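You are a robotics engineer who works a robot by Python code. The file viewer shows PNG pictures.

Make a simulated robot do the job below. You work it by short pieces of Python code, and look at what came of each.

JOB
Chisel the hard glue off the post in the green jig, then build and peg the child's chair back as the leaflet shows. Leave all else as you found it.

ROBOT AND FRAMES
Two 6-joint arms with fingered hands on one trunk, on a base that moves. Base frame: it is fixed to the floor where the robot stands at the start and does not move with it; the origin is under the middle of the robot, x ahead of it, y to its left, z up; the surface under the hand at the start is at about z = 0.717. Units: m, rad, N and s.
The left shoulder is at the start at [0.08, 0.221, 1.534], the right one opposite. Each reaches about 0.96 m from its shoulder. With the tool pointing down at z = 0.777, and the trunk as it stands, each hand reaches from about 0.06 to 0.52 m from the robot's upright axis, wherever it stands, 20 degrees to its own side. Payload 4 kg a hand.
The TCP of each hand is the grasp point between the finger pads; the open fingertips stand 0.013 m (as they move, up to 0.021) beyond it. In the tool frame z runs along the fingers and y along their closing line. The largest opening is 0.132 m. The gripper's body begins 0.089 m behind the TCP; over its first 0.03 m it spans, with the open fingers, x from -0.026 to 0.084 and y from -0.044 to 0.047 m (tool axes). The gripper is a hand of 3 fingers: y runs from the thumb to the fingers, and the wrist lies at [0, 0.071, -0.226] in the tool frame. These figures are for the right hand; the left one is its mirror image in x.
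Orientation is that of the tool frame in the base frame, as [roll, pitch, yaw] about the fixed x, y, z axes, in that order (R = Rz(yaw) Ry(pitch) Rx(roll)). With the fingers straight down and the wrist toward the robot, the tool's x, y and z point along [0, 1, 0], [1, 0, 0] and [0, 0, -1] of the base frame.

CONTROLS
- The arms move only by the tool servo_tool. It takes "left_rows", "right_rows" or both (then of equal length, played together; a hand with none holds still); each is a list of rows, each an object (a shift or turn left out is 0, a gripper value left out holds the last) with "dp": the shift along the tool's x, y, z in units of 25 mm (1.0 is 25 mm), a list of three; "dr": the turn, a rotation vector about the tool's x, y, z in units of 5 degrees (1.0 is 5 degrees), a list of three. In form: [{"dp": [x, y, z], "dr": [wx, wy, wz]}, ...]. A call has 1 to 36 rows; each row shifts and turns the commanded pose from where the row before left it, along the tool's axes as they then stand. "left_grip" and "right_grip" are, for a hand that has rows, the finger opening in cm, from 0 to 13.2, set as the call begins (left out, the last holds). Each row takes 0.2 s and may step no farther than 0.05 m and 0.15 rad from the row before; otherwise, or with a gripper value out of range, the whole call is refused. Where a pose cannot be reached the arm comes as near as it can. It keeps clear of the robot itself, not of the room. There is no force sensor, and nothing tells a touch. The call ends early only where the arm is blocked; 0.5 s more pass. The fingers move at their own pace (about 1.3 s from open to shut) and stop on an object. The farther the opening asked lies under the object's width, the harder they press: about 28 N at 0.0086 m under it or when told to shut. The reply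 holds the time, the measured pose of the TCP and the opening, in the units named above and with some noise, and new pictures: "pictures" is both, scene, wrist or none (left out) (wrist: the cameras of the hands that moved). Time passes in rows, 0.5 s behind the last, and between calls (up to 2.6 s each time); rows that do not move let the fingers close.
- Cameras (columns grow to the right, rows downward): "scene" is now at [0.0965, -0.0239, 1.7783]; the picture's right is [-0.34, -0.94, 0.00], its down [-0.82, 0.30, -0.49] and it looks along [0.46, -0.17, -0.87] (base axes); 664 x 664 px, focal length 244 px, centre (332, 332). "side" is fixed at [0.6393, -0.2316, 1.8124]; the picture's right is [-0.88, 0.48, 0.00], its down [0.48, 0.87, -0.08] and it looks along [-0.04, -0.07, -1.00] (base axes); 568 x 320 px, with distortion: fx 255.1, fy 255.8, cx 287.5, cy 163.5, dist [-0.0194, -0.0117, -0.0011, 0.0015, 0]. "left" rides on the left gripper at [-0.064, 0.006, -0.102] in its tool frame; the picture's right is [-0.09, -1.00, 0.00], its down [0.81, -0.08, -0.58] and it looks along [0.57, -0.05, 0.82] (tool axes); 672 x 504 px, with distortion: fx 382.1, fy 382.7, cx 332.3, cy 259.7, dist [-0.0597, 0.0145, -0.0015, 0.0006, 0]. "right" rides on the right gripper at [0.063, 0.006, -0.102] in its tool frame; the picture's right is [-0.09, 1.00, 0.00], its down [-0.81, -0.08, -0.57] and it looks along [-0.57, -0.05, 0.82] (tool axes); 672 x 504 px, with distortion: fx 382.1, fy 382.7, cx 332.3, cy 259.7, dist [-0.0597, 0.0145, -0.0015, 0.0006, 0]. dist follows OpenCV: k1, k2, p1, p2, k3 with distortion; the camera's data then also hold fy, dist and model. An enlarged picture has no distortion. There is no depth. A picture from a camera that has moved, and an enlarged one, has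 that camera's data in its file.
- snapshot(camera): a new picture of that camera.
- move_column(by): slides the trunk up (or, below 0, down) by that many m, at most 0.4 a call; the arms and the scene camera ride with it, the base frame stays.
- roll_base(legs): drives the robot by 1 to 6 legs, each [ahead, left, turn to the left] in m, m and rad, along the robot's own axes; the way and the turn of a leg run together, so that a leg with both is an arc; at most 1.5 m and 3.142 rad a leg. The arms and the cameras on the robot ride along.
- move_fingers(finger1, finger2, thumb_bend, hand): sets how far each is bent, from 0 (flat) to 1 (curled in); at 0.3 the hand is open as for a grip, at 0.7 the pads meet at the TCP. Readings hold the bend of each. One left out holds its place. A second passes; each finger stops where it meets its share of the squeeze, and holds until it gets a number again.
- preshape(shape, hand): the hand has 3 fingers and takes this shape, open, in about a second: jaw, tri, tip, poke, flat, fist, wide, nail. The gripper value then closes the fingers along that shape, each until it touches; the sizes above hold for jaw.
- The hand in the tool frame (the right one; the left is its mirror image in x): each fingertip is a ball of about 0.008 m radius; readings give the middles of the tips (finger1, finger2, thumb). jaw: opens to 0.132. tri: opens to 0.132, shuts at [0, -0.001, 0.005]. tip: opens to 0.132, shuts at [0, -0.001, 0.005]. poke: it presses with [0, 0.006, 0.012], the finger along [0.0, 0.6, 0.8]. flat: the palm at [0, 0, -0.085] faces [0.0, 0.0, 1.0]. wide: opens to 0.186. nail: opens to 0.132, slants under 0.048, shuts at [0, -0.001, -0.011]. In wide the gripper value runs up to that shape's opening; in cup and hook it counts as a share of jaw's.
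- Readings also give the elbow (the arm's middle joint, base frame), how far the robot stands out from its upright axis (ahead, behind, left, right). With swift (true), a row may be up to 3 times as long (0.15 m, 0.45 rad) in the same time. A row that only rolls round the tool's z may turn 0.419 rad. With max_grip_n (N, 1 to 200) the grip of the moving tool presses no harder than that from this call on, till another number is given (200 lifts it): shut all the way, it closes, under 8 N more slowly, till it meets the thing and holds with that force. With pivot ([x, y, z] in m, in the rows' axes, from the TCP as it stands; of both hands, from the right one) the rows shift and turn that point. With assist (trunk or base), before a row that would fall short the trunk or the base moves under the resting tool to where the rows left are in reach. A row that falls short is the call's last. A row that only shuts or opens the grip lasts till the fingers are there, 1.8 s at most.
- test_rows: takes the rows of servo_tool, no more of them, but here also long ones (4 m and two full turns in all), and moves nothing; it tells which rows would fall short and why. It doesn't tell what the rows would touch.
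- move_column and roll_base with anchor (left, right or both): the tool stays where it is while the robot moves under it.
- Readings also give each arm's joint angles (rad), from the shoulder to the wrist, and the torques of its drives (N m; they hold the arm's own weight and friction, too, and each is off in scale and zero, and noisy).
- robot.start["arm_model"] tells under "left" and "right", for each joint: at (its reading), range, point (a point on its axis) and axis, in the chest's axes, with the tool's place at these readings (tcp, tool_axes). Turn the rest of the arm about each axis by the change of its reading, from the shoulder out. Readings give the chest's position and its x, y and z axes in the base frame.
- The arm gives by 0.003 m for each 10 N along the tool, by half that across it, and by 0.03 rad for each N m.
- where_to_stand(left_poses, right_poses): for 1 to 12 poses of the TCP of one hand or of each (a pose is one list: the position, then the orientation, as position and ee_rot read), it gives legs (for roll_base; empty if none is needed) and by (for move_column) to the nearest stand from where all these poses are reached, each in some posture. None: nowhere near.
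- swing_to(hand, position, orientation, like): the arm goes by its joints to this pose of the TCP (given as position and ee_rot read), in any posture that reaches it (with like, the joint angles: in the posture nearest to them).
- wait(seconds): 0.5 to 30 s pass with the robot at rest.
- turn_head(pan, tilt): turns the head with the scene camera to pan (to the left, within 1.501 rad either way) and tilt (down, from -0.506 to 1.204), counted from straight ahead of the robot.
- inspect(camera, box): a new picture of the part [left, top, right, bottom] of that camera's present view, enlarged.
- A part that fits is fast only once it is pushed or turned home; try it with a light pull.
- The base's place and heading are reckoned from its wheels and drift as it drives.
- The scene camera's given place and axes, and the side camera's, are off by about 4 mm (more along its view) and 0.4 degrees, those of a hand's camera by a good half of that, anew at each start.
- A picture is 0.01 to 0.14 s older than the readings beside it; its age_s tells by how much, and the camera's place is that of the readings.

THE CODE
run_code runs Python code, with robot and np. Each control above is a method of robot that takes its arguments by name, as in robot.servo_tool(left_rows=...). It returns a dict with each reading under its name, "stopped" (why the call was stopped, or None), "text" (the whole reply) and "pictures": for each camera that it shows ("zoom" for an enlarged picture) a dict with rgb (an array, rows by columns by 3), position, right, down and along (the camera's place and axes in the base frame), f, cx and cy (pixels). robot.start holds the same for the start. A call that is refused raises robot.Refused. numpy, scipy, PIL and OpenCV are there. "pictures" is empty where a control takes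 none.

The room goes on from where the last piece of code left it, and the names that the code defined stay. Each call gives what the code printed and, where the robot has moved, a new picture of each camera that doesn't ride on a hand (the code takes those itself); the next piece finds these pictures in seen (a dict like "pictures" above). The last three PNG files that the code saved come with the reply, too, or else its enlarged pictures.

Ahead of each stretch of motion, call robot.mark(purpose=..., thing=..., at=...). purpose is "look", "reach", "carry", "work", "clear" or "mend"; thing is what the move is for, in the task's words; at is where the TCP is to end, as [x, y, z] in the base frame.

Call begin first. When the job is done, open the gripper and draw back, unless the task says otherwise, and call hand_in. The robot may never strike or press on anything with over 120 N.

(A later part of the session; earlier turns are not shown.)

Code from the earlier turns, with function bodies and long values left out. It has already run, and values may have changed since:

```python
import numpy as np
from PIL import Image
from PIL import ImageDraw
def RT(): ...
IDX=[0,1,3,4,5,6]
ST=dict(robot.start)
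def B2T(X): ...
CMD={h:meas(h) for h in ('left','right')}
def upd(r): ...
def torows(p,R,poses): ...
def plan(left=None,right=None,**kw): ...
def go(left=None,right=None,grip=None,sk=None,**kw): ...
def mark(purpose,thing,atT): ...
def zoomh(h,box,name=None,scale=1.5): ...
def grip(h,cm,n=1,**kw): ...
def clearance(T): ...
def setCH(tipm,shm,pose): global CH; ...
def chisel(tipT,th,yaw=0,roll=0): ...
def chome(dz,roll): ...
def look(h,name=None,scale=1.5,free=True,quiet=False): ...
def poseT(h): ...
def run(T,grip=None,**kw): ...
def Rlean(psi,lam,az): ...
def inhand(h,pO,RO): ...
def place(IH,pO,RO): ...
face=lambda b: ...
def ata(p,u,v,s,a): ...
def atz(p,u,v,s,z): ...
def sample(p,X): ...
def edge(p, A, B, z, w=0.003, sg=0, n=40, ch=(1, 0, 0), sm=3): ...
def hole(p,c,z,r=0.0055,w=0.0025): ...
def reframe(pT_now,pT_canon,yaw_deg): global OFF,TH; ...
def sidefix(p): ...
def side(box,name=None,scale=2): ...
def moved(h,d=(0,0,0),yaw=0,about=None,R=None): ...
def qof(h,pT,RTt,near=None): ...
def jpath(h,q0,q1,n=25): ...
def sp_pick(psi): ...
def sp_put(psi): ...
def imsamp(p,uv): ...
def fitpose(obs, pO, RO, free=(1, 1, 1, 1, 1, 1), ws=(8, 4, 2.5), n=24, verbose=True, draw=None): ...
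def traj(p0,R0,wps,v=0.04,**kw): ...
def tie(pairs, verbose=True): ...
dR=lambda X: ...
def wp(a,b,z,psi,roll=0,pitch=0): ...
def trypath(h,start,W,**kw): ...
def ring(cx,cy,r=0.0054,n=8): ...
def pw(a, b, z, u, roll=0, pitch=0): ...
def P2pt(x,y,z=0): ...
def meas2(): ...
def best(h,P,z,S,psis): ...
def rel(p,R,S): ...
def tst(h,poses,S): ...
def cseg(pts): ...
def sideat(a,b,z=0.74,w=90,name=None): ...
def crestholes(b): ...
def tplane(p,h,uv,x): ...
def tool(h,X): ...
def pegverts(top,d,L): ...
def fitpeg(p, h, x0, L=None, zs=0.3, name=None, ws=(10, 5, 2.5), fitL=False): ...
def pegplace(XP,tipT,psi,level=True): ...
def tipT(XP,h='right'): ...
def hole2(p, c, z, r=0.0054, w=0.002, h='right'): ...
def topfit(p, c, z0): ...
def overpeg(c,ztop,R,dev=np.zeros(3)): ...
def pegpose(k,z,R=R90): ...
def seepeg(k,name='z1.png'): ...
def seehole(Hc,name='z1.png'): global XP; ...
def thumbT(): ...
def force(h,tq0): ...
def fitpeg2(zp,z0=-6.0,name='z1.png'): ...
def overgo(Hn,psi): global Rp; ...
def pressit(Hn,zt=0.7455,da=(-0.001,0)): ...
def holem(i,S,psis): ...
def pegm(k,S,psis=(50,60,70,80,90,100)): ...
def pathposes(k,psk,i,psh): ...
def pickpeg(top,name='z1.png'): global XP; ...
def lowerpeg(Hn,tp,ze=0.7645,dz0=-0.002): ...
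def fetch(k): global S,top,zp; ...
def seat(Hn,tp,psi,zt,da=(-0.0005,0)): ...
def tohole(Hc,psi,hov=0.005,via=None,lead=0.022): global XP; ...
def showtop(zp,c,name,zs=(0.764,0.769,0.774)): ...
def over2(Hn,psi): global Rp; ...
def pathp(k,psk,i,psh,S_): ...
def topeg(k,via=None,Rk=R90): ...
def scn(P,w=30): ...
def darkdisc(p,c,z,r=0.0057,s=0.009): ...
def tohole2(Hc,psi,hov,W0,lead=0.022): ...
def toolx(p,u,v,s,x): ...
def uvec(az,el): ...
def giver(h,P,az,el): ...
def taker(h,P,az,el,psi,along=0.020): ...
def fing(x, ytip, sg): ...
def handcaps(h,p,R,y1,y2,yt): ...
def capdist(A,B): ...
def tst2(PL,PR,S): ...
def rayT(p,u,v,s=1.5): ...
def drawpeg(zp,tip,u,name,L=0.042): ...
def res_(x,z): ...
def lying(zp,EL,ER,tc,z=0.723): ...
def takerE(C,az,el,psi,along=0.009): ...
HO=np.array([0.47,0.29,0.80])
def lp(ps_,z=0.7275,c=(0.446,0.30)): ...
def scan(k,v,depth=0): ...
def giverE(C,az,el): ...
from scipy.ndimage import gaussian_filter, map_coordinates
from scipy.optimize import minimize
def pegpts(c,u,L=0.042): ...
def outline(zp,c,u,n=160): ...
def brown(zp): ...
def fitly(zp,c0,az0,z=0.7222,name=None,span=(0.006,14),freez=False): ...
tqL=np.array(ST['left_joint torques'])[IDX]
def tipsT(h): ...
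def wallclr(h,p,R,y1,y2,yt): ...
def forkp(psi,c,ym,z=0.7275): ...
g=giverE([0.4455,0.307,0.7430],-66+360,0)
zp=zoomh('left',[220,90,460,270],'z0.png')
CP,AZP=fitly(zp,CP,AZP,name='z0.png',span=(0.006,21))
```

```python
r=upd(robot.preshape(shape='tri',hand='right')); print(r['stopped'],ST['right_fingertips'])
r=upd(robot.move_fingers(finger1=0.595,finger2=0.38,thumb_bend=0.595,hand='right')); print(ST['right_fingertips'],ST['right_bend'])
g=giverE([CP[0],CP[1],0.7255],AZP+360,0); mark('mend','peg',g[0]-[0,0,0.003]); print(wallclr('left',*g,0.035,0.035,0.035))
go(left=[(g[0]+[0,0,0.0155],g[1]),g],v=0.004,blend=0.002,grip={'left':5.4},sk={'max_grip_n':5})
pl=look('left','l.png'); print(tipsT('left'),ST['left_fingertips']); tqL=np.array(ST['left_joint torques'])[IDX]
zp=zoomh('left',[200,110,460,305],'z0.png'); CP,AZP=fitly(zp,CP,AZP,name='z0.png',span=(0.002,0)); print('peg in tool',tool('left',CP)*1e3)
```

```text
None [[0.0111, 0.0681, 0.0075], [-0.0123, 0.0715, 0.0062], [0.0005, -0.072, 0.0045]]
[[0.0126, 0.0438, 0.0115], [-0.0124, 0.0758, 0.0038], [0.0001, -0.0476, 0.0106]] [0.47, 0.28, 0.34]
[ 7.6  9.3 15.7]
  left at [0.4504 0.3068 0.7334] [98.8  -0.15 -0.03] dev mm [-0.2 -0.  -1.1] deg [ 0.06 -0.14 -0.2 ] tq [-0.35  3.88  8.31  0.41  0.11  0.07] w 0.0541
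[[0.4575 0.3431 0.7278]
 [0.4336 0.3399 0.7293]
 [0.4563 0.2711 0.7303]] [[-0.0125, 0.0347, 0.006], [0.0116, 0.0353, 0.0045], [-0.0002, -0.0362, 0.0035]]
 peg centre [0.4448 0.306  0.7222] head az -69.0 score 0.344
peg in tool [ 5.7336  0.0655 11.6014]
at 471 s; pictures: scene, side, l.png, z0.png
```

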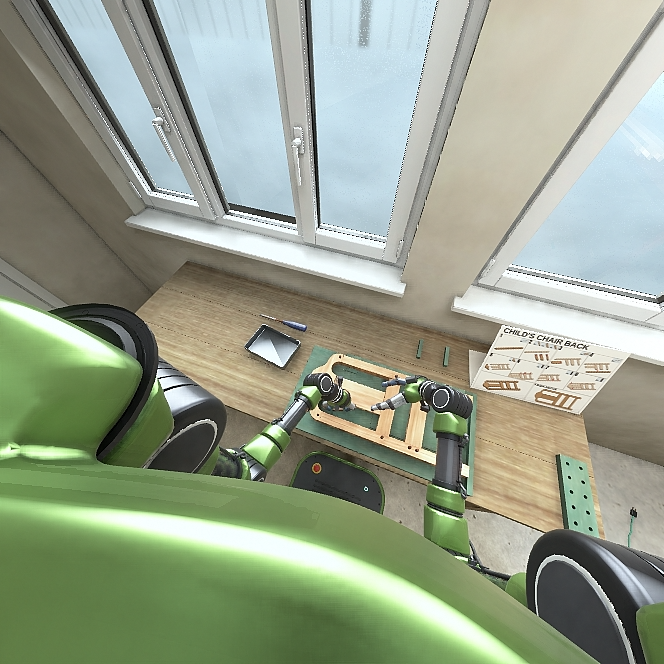

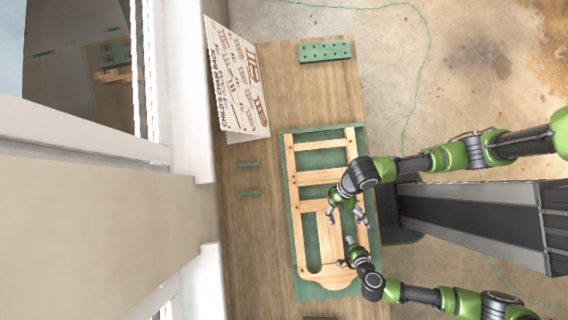

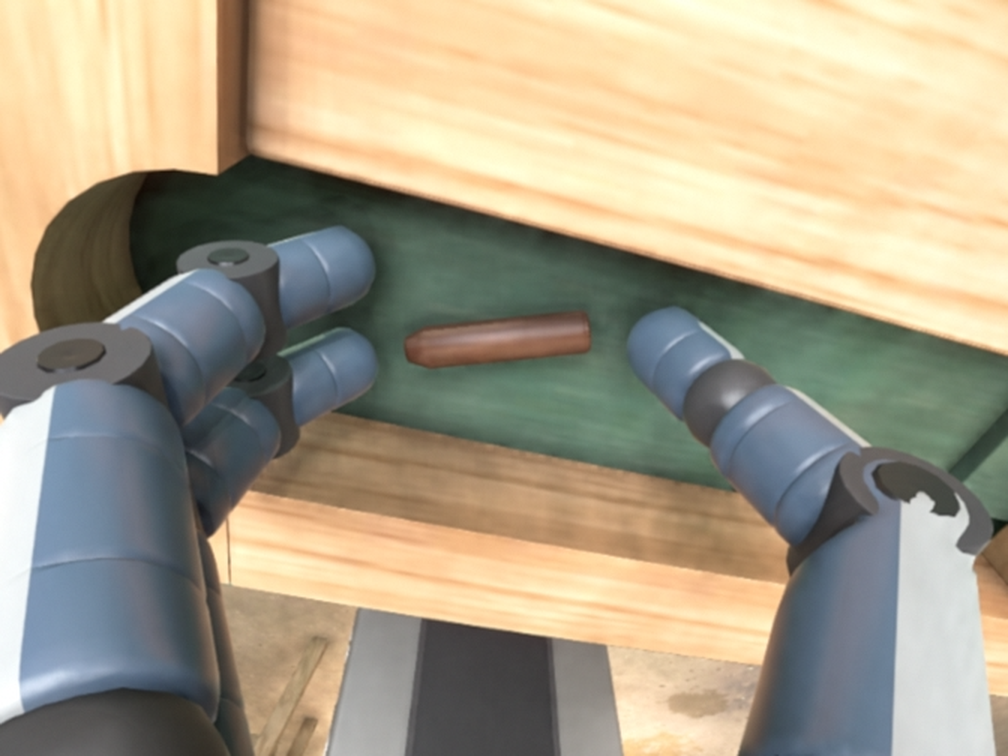

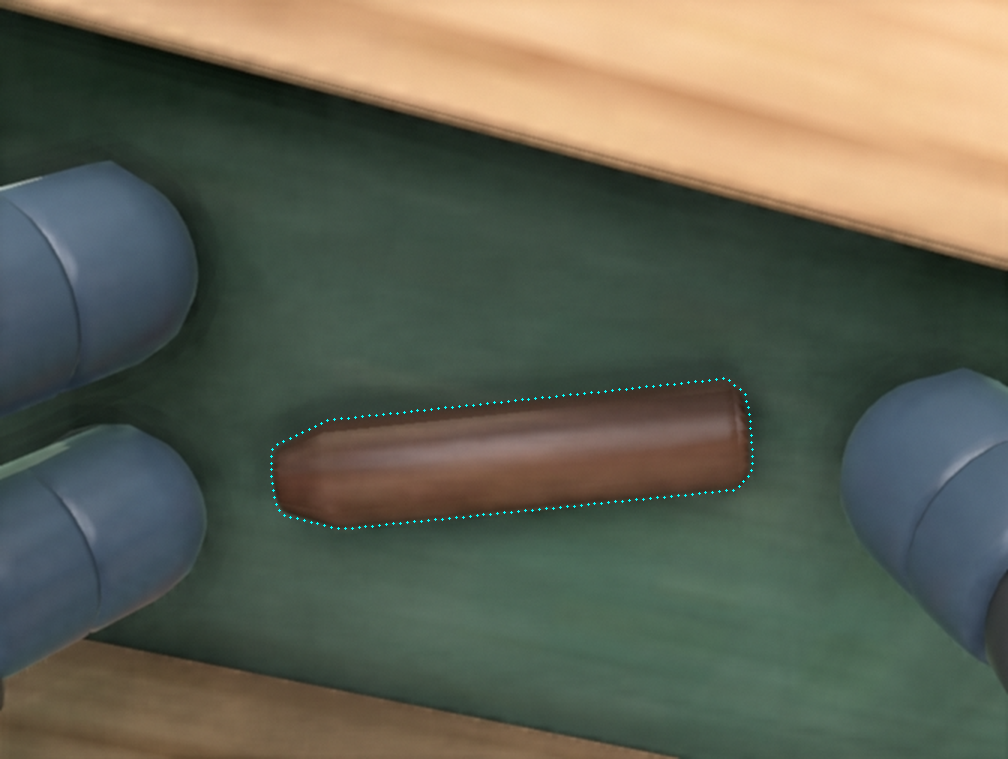

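```python
print(ST['right_fingertips'],ST['right_bend'])
go(left=[moved('left',(0.0002,0,-0.0035))],v=0.0018)
pl=look('left','l.png',free=False); print(tipsT('left'),ST['left_fingertips'],force('left',tqL))
zp=zoomh('left',[200,130,480,340],'z0.png'); c_,a_=fitly(zp,CP,AZP,name='z0.png',span=(0.002,0)); print('peg in tool',tool('left',c_)*1e3)
c2,a2=fitly(zp,CP,AZP,span=(0.0,0),freez=True); print('peg in tool',tool('left',c2)*1e3)
```

```text
[[0.0122, 0.0423, 0.0119], [-0.0124, 0.0758, 0.0038], [-0.0007, -0.044, 0.0098]] [0.48, 0.28, 0.35]
  left at [0.451  0.3069 0.7316] [98.79 -0.14 -0.15] dev mm [0.3 0.1 1.3] deg [ 0.13 -0.02 -0.08] tq [-0.02  3.    7.48  0.19  0.17 -0.04] w 0.0541
[[0.4576 0.3437 0.7269]
 [0.4342 0.34   0.7272]
 [0.4568 0.2712 0.728 ]] [[-0.0121, 0.0353, 0.0048], [0.0116, 0.0353, 0.0045], [-0.0002, -0.0362, 0.0035]] [ 0.33 -0.88 -0.83 -0.22  0.06 -0.11]
 peg centre [0.4449 0.3065 0.7222] head az -69.1 score 0.354
peg in tool [6.1062 0.4735 9.3878]
 peg centre [0.4445 0.3063 0.7214] head az -69.2 score 0.36
peg in tool [ 6.5457  0.4088 10.1448]
at 472 s; pictures: scene, side, l.png, z0.png
```

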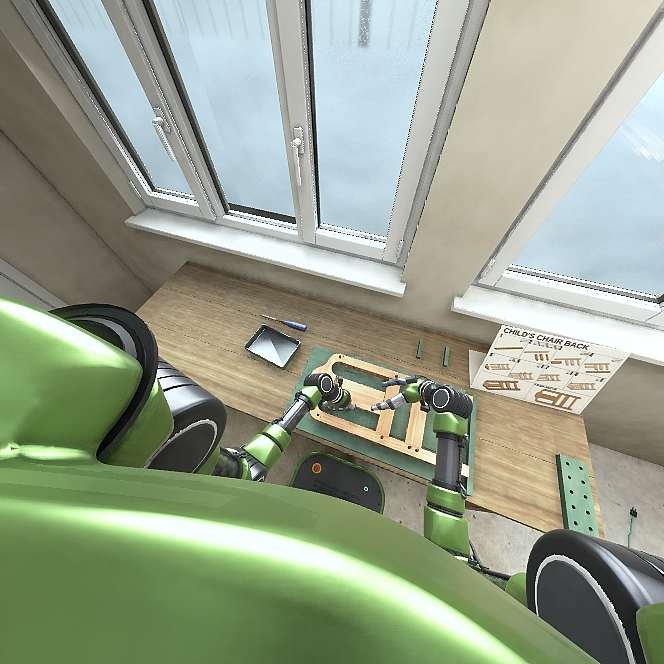

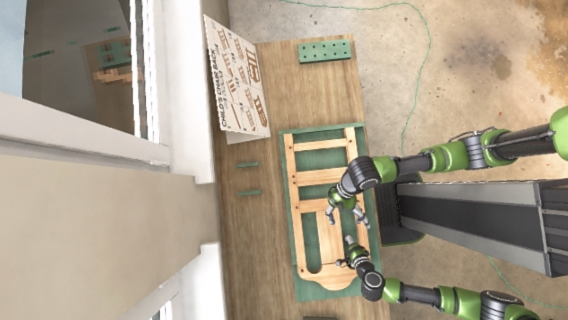

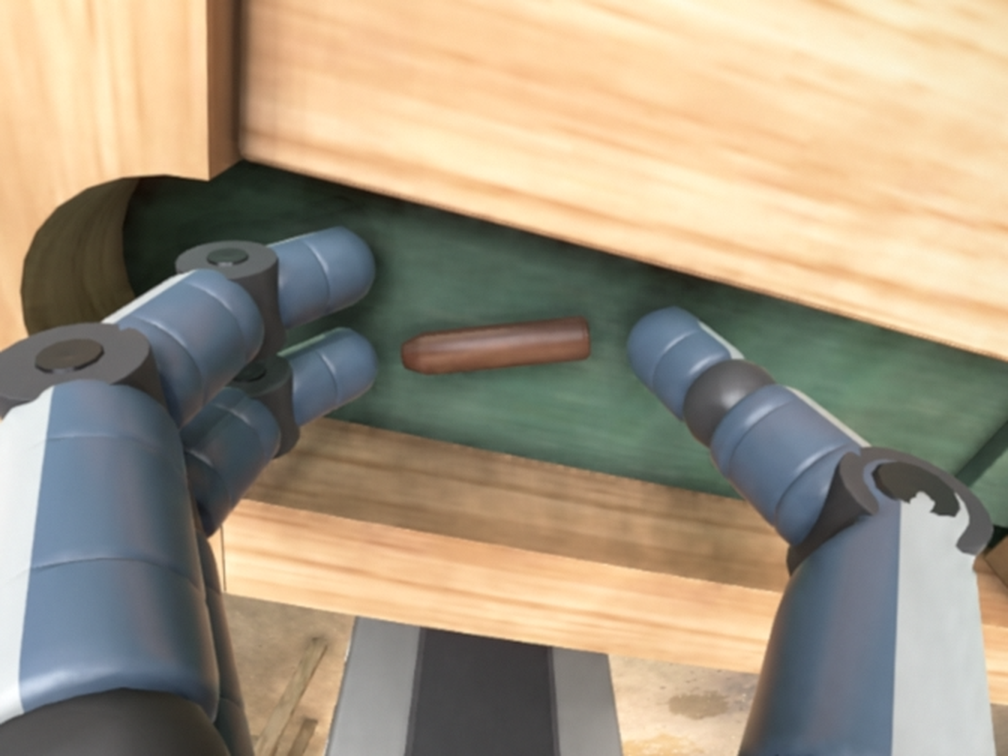

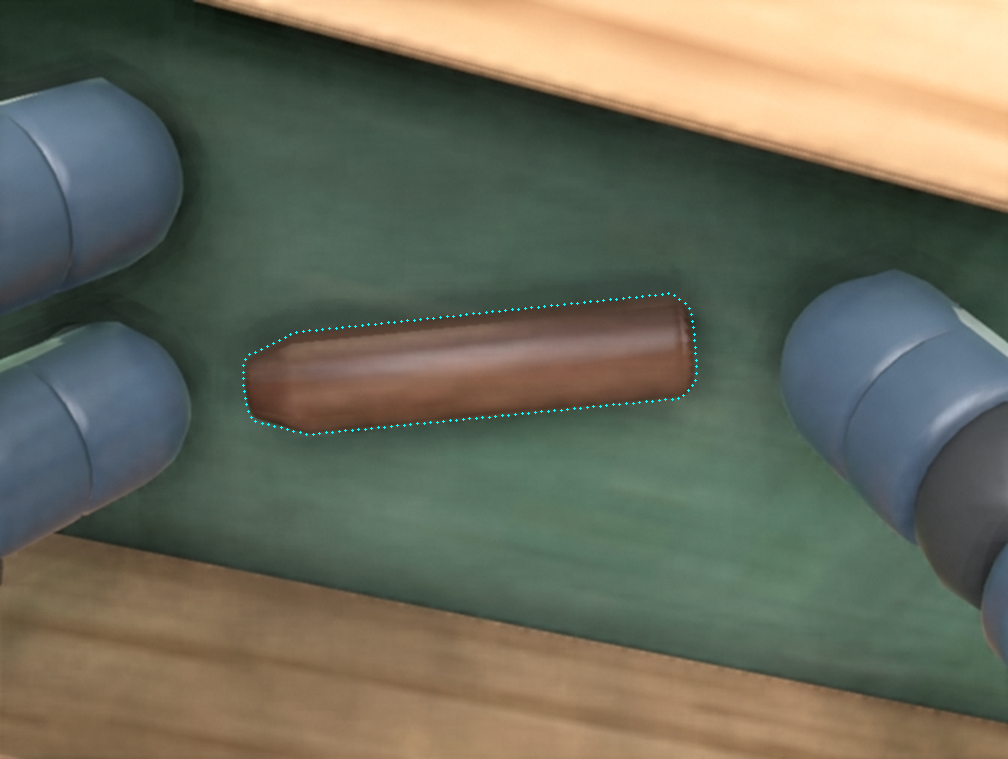

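```python
r=upd(robot.move_fingers(finger1=0.595,finger2=0.38,thumb_bend=0.595,hand='right')); print(ST['right_fingertips'],ST['right_bend'])
pl=look('left',quiet=False); zp=zoomh('left',[200,130,480,340]); c_,a_=fitly(zp,CP,AZP,span=(0.002,0)); print('peg in tool',tool('left',c_)*1e3)
c2,a2=fitly(zp,CP,AZP,span=(0.0,0),freez=True); print('peg in tool',tool('left',c2)*1e3); tq1=np.array(ST['left_joint torques'])[IDX]
go(left=[moved('left',(0,0,-0.0022))],v=0.0012)
pl=look('left','l.png',free=False); print(tipsT('left'),ST['left_fingertips'],force('left',tq1))
zp=zoomh('left',[200,130,480,340],'z0.png'); c_,a_=fitly(zp,CP,AZP,name='z0.png',span=(0.002,0)); print('peg in tool',tool('left',c_)*1e3)
c2,a2=fitly(zp,CP,AZP,span=(0.0,0),freez=True); print('peg in tool',tool('left',c2)*1e3)
```

```text
[[0.0122, 0.0423, 0.0119], [-0.0124, 0.0758, 0.0038], [-0.0002, -0.0421, 0.0098]] [0.48, 0.28, 0.36]
  left at [0.451  0.3071 0.7315] [98.78 -0.16 -0.16] dev mm [0.2 0.2 1.2] deg [ 0.14 -0.04 -0.09] tq [-0.15  2.16  7.18  0.15  0.02  0.15] w 0.0541
 peg centre [0.4451 0.3064 0.7222] head az -69.1 score 0.345
peg in tool [5.8031 0.288  8.8595]
 peg centre [0.4444 0.3062 0.721 ] head az -69.1 score 0.359
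peg in tool [ 6.536   0.2172 10.0968]
  left at [0.4511 0.3064 0.7312] [98.77 -0.19 -0.26] dev mm [ 0.2 -0.6  2.4] deg [ 0.16 -0.03 -0.05] tq [ 0.38  1.89  4.4  -0.12  0.12 -0.15] w 0.054
[[0.4577 0.3432 0.7266]
 [0.4342 0.3396 0.7269]
 [0.4568 0.2707 0.7276]] [[-0.0121, 0.0353, 0.0048], [0.0116, 0.0353, 0.0045], [-0.0002, -0.0362, 0.0035]] [ 0.53 -0.27 -2.78 -0.27  0.1  -0.3 ]
 peg centre [0.4451 0.3062 0.7222] head az -69.2 score 0.349
peg in tool [5.9403 0.6535 9.0308]
 peg centre [0.4445 0.306  0.7211] head az -69.2 score 0.36
peg in tool [ 6.5748  0.5808 10.1115]
at 474 s; pictures: scene, side, l.png, z0.png
```

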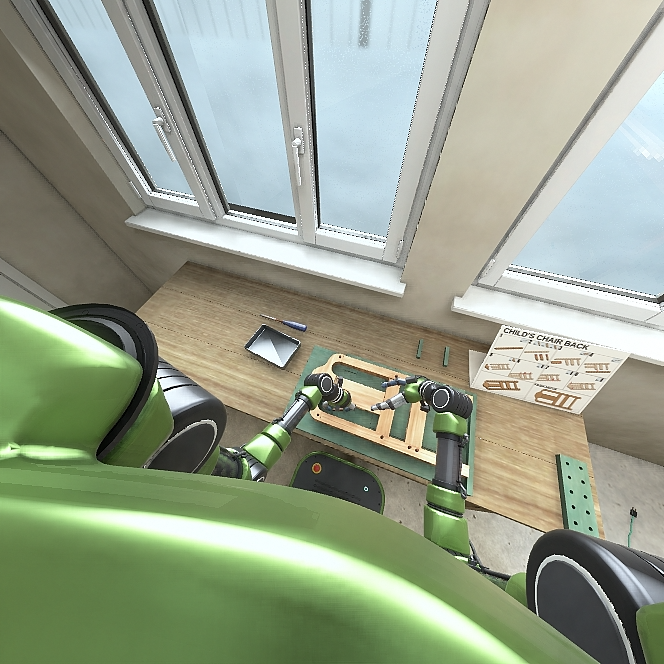

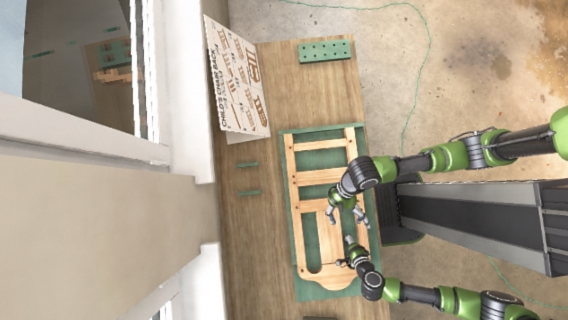

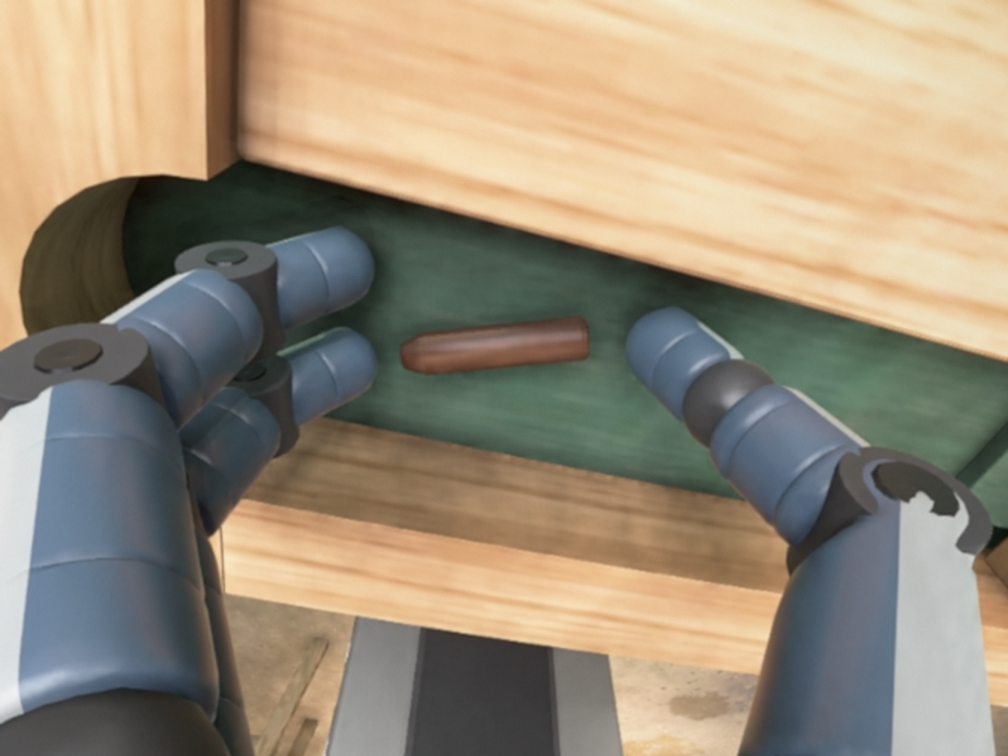

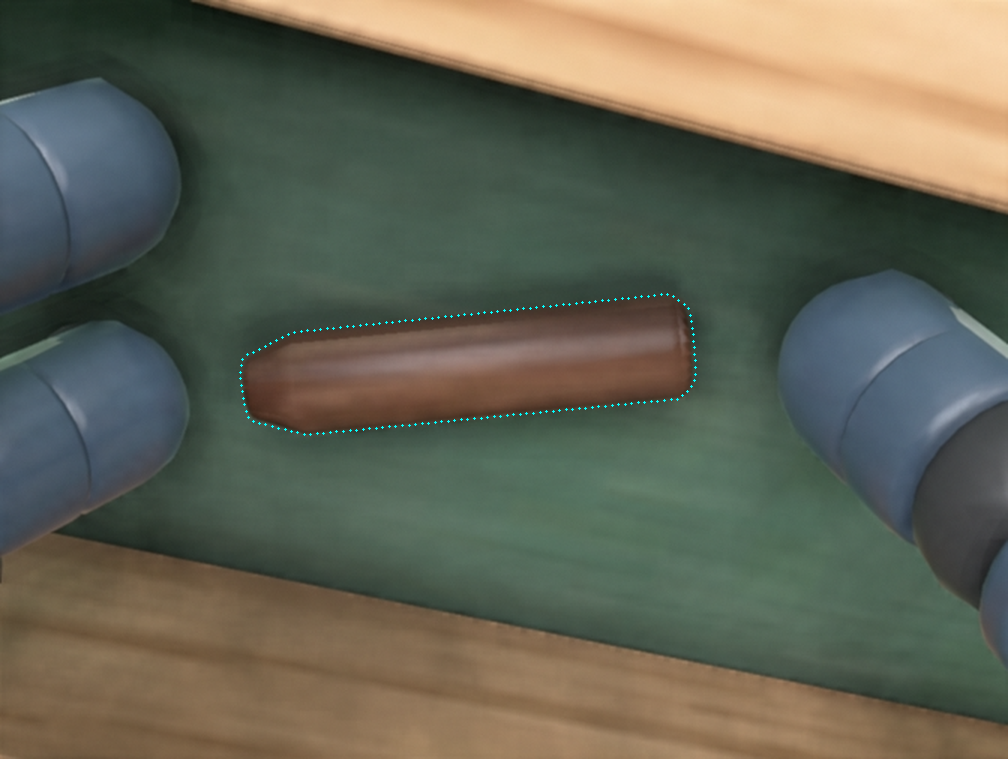

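```python
a=torows(*CMD['left'],plan(left=[moved('left',(0,0,0.0026))],v=0.0015)['left'])
go(left=[moved('left',(0,0,0.0026))],v=0.0015)
grip('right',3.2,max_grip_n=8); print(ST['right_fingertips'],ST['right_bend'],ST['right_shape'])
pl=look('left','l.png',free=False); print(tipsT('left'),ST['left_fingertips'],force('left',tqL))
zp=zoomh('left',[200,130,480,340],'z0.png'); c_,a_=fitly(zp,CP,AZP,name='z0.png',span=(0.002,0)); print('peg in tool',tool('left',c_)*1e3)
c2,a2=fitly(zp,CP,AZP,span=(0.0,0),freez=True); print('peg in tool',tool('left',c2)*1e3)
pr=look('right','r.png')
```

```text
[[0.0117, 0.0231, 0.0052], [-0.0122, 0.0231, 0.0055], [0.0003, -0.0237, 0.0039]] [0.61, 0.6, 0.6] tri
  left at [0.451  0.3063 0.7314] [98.75 -0.18 -0.15] dev mm [ 0.1 -0.7 -0.1] deg [ 0.05 -0.04 -0.07] tq [-0.17  2.43  8.03  0.4  -0.06  0.17] w 0.0541
[[0.4576 0.343  0.7267]
 [0.4331 0.3388 0.7261]
 [0.4567 0.2705 0.7278]] [[-0.0121, 0.0353, 0.0048], [0.0127, 0.0349, 0.0054], [-0.0002, -0.0362, 0.0035]] [ 0.18 -1.45 -0.28 -0.01 -0.17  0.1 ]
 peg centre [0.4451 0.3062 0.7222] head az -69.1 score 0.349
peg in tool [5.8431 0.809  9.2042]
 peg centre [0.4445 0.306  0.7211] head az -69.2 score 0.359
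peg in tool [ 6.4652  0.7462 10.2715]
  right at [0.4957 0.1668 0.9213] [153.66 -41.26 -27.04] dev mm [-1.1  0.1 -0.3] deg [-0.08 -0.13  0.02] tq [0.52 4.71 8.49 0.56 0.51 0.16] w 0.0324
at 477 s; pictures: scene, side, l.png, z0.png, r.png
```

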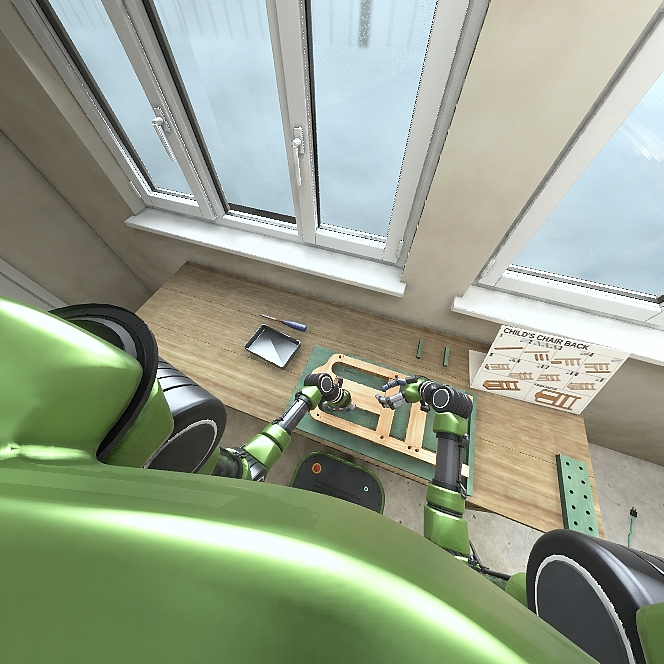

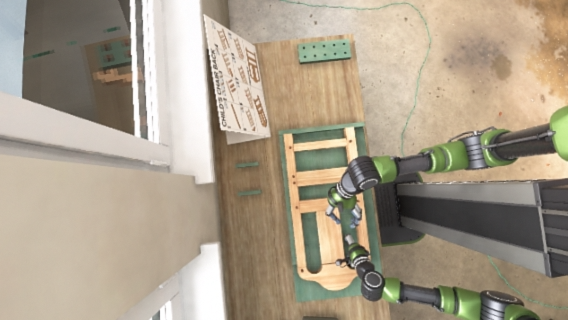

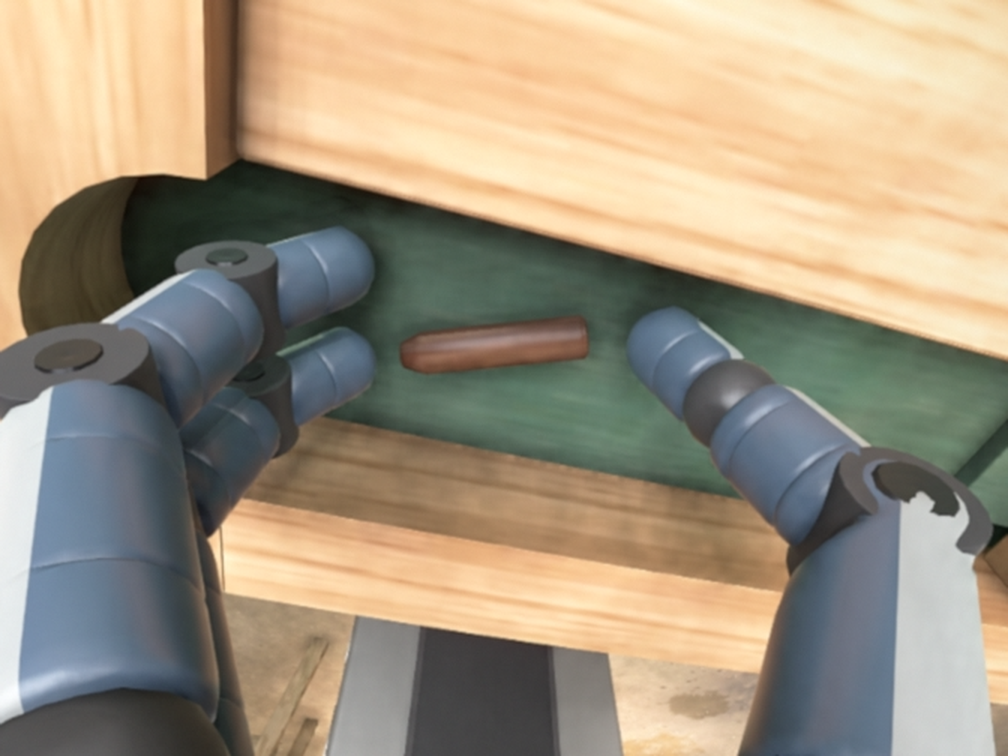

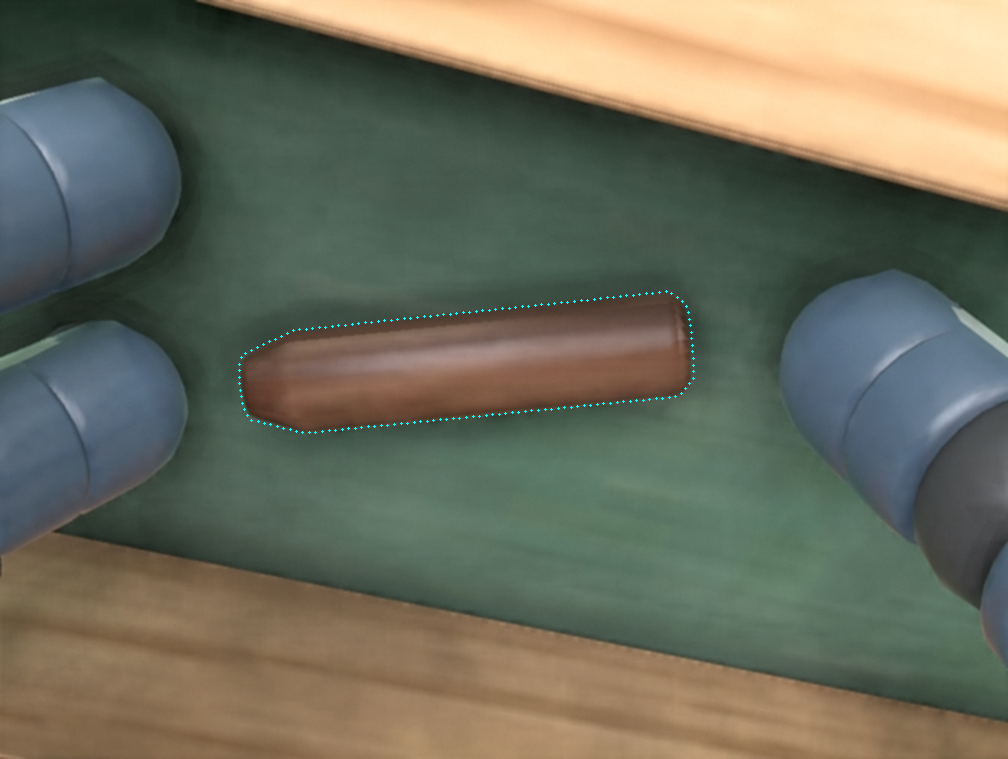

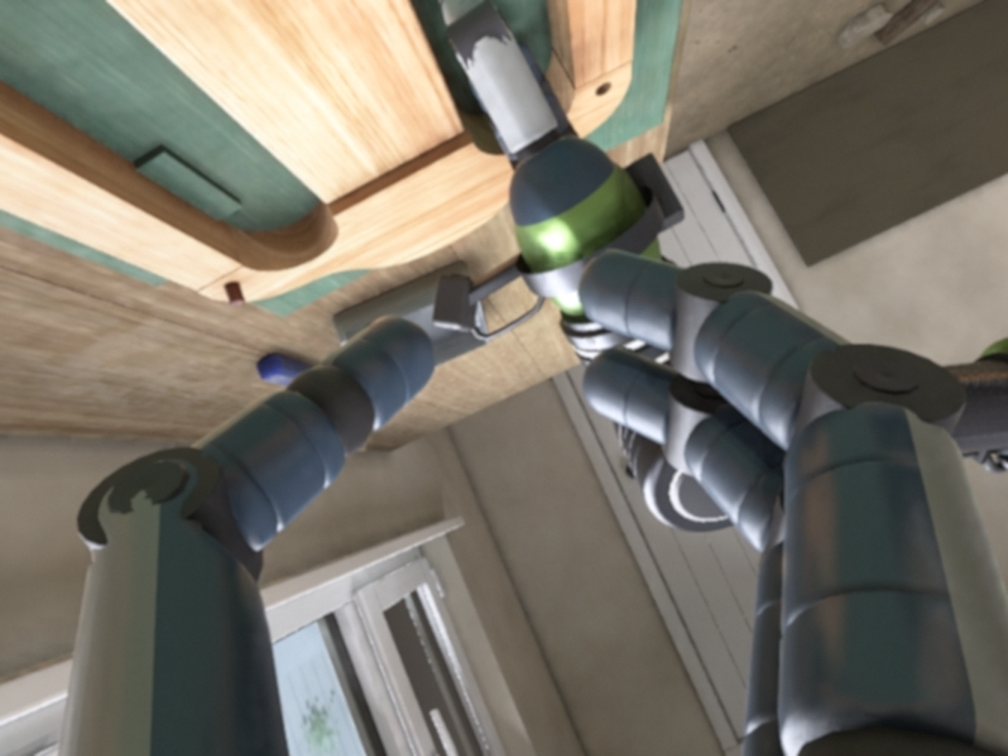

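```python
r=upd(robot.move_fingers(finger2=0.38,hand='right')); print(ST['right_fingertips'],ST['right_bend'])
r=grip('left',3.4,max_grip_n=5); print(r['stopped'],ST['left_width'],ST['left_fingertips'],ST['left_bend'])
pl=look('left','l.png',free=False); print(force('left',tqL))
zp=zoomh('left',[200,130,480,340],'z0.png'); c_,a_=fitly(zp,CP,AZP,name='z0.png',span=(0.002,0)); print('peg in tool',tool('left',c_)*1e3)
```

```text
[[0.0117, 0.0231, 0.0052], [-0.0124, 0.0491, 0.0068], [0.0005, -0.0253, 0.0043]] [0.6, 0.45, 0.6]
None 0.0383 [[-0.0121, 0.026, 0.0048], [0.0119, 0.0287, 0.0055], [0.0001, -0.0265, 0.0046]] [0.59, 0.58, 0.59]
  left at [0.4507 0.3065 0.7312] [98.75 -0.13 -0.14] dev mm [-0.2 -0.5 -0.2] deg [ 0.04  0.01 -0.07] tq [-0.15  3.93  7.74  0.48  0.03  0.05] w 0.0383
[ 0.2   0.05 -0.57  0.07 -0.08 -0.02]
 peg centre [0.4451 0.3061 0.7222] head az -68.7 score 0.316
peg in tool [5.6388 0.5055 9.0325]
at 479 s; pictures: scene, side, l.png, z0.png
```

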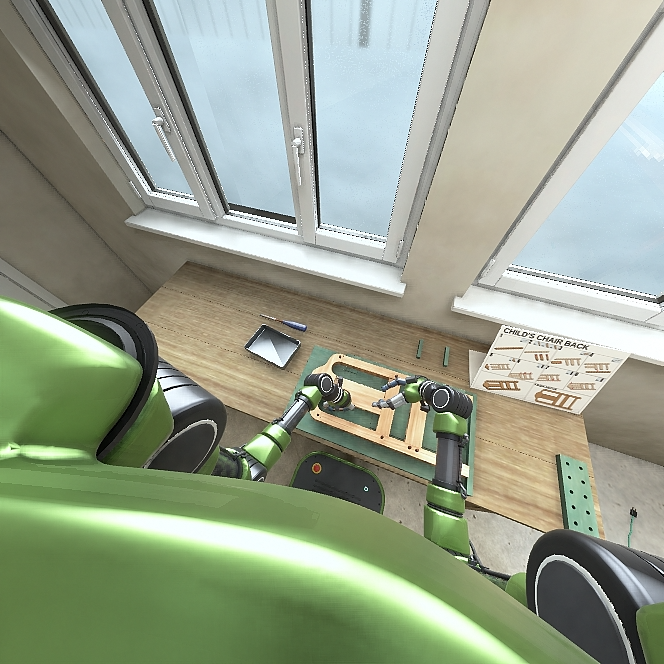

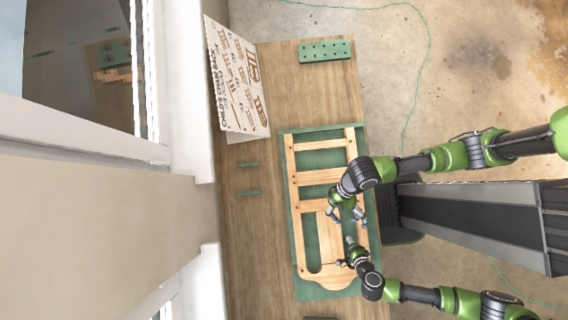

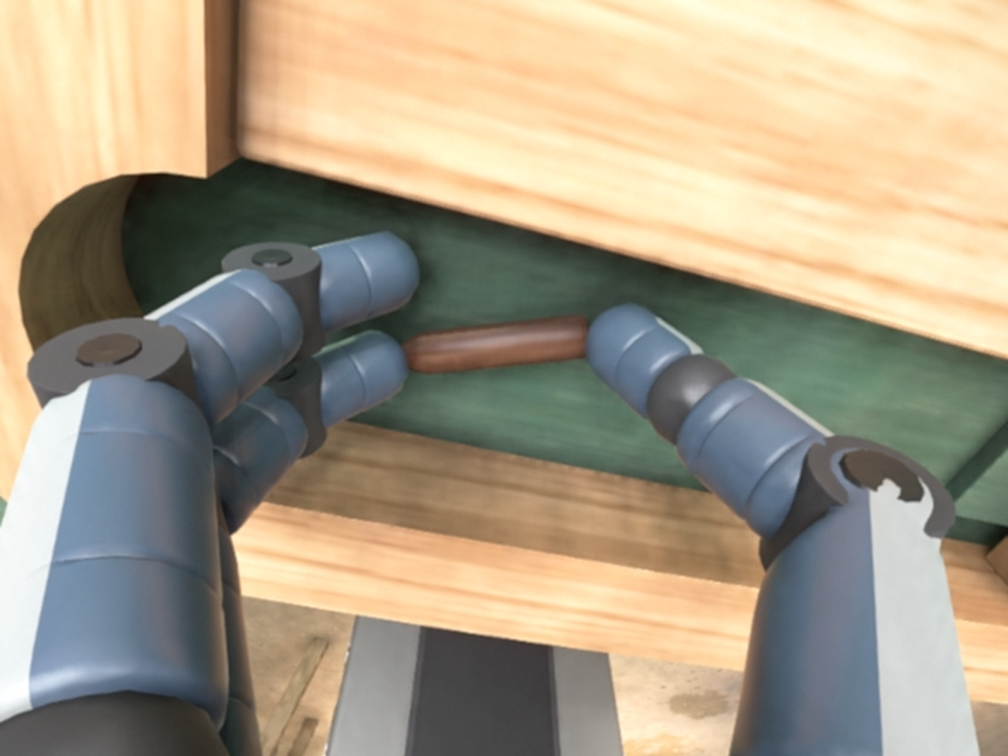

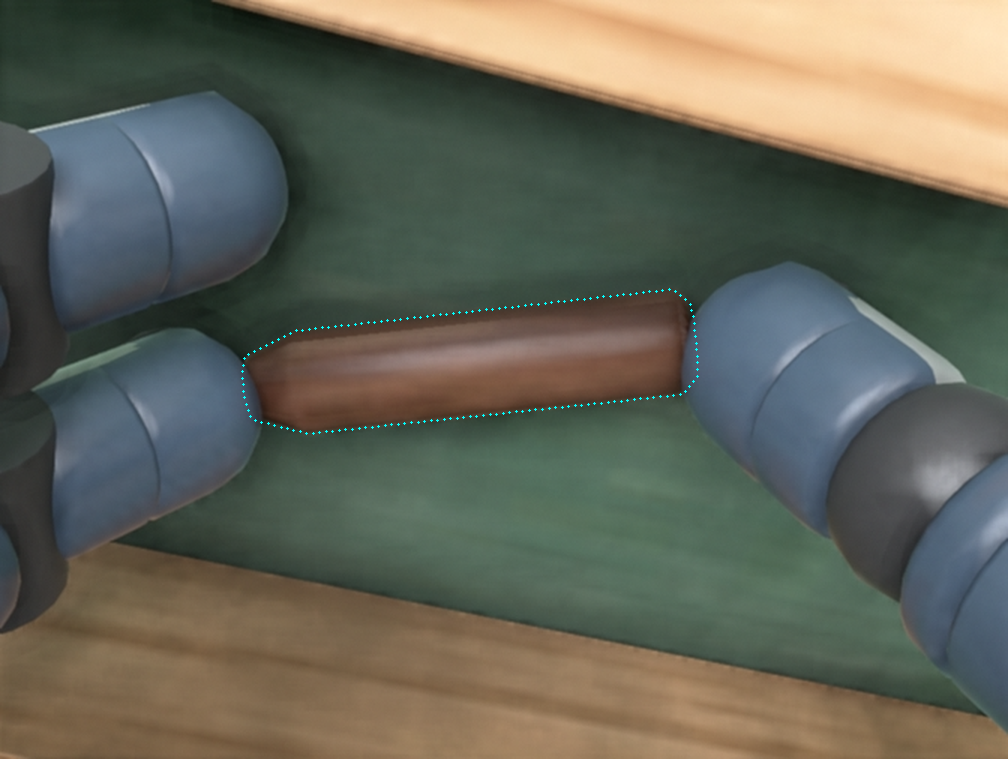

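```python
def pegtool(zp,h,x0,name=None,fz=False):
    # x0: x,y,z (mm) of the middle, yaw and pitch (deg) of the head direction, in the tool frame
    pT,RTt=B2T(zp['tcp'][0]),RT().T@zp['tcp'][1]; Bn=brown(zp); x0=np.array(x0,float)
    def sc(x,w):
        x=x.copy()
        if not fz: x[2]=x0[2]; x[4]=x0[4]
        P,N=outline(zp,pT+RTt@(x[:3]*1e-3),RTt@uvec(x[3],x[4]))
        g=lambda Q: map_coordinates(Bn,[Q[:,1],Q[:,0]],order=1,mode='nearest')
        return -np.mean([(g(P-N*w_)-g(P+N*w_)).mean() for w_ in (w,w/2)])
    x=x0.copy()
    for w in (14,7,4): x=minimize(sc,x,args=(w,),method='Nelder-Mead',options={'initial_simplex':x+np.r_[np.zeros((1,5)),np.diag([.6,.6,.6,2,2])],'xatol':.02,'fatol':1e-5}).x
    if not fz: x[2]=x0[2]; x[4]=x0[4]
    print(' peg in',h,np.round(x,2),'score',round(-sc(x,4),3))
    if name:
        im=Image.open(name); dr=ImageDraw.Draw(im)
        for a,b in (outline(zp,pT+RTt@(x[:3]*1e-3),RTt@uvec(x[3],x[4]))[0]+.5)*1.5: dr.ellipse([a-1,b-1,a+1,b+1],fill=(0,255,255))
        im.save(name)
    return x
XL0=pegtool(zp,'left',[5.6,0.5,9.2,-102,0])
mark('mend','peg',giverE(HO,282,42)[0])
go(left=[moved('left',(0,0,0.010))],v=0.006)
pl=look('left','l.png'); print(ST['left_width'],ST['left_fingertips'],ST['right_fingertips'])
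zp=zoomh('left',[200,130,480,340],'z0.png'); XL=pegtool(zp,'left',XL0,'z0.png')
```

```text
peg in left [   5.74    0.5     9.2  -102.48    0.  ] score 0.318
  left at [0.4508 0.3063 0.7396] [98.81 -0.2  -0.01] dev mm [-0.  -0.7 -1.9] deg [-0.08 -0.09 -0.01] tq [-0.41  2.63  9.18  0.28 -0.04  0.2 ] w 0.0356
0.0356 [[-0.0112, 0.0226, 0.0041], [0.0119, 0.0287, 0.0055], [0.0007, -0.0251, 0.0038]] [[0.0117, 0.0231, 0.0052], [-0.012, 0.0606, 0.0053], [0.0005, -0.0253, 0.0043]]
 peg in left [   5.46    0.58    9.2  -102.39    0.  ] score 0.297
at 480 s; pictures: scene, side, l.png, z0.png
```

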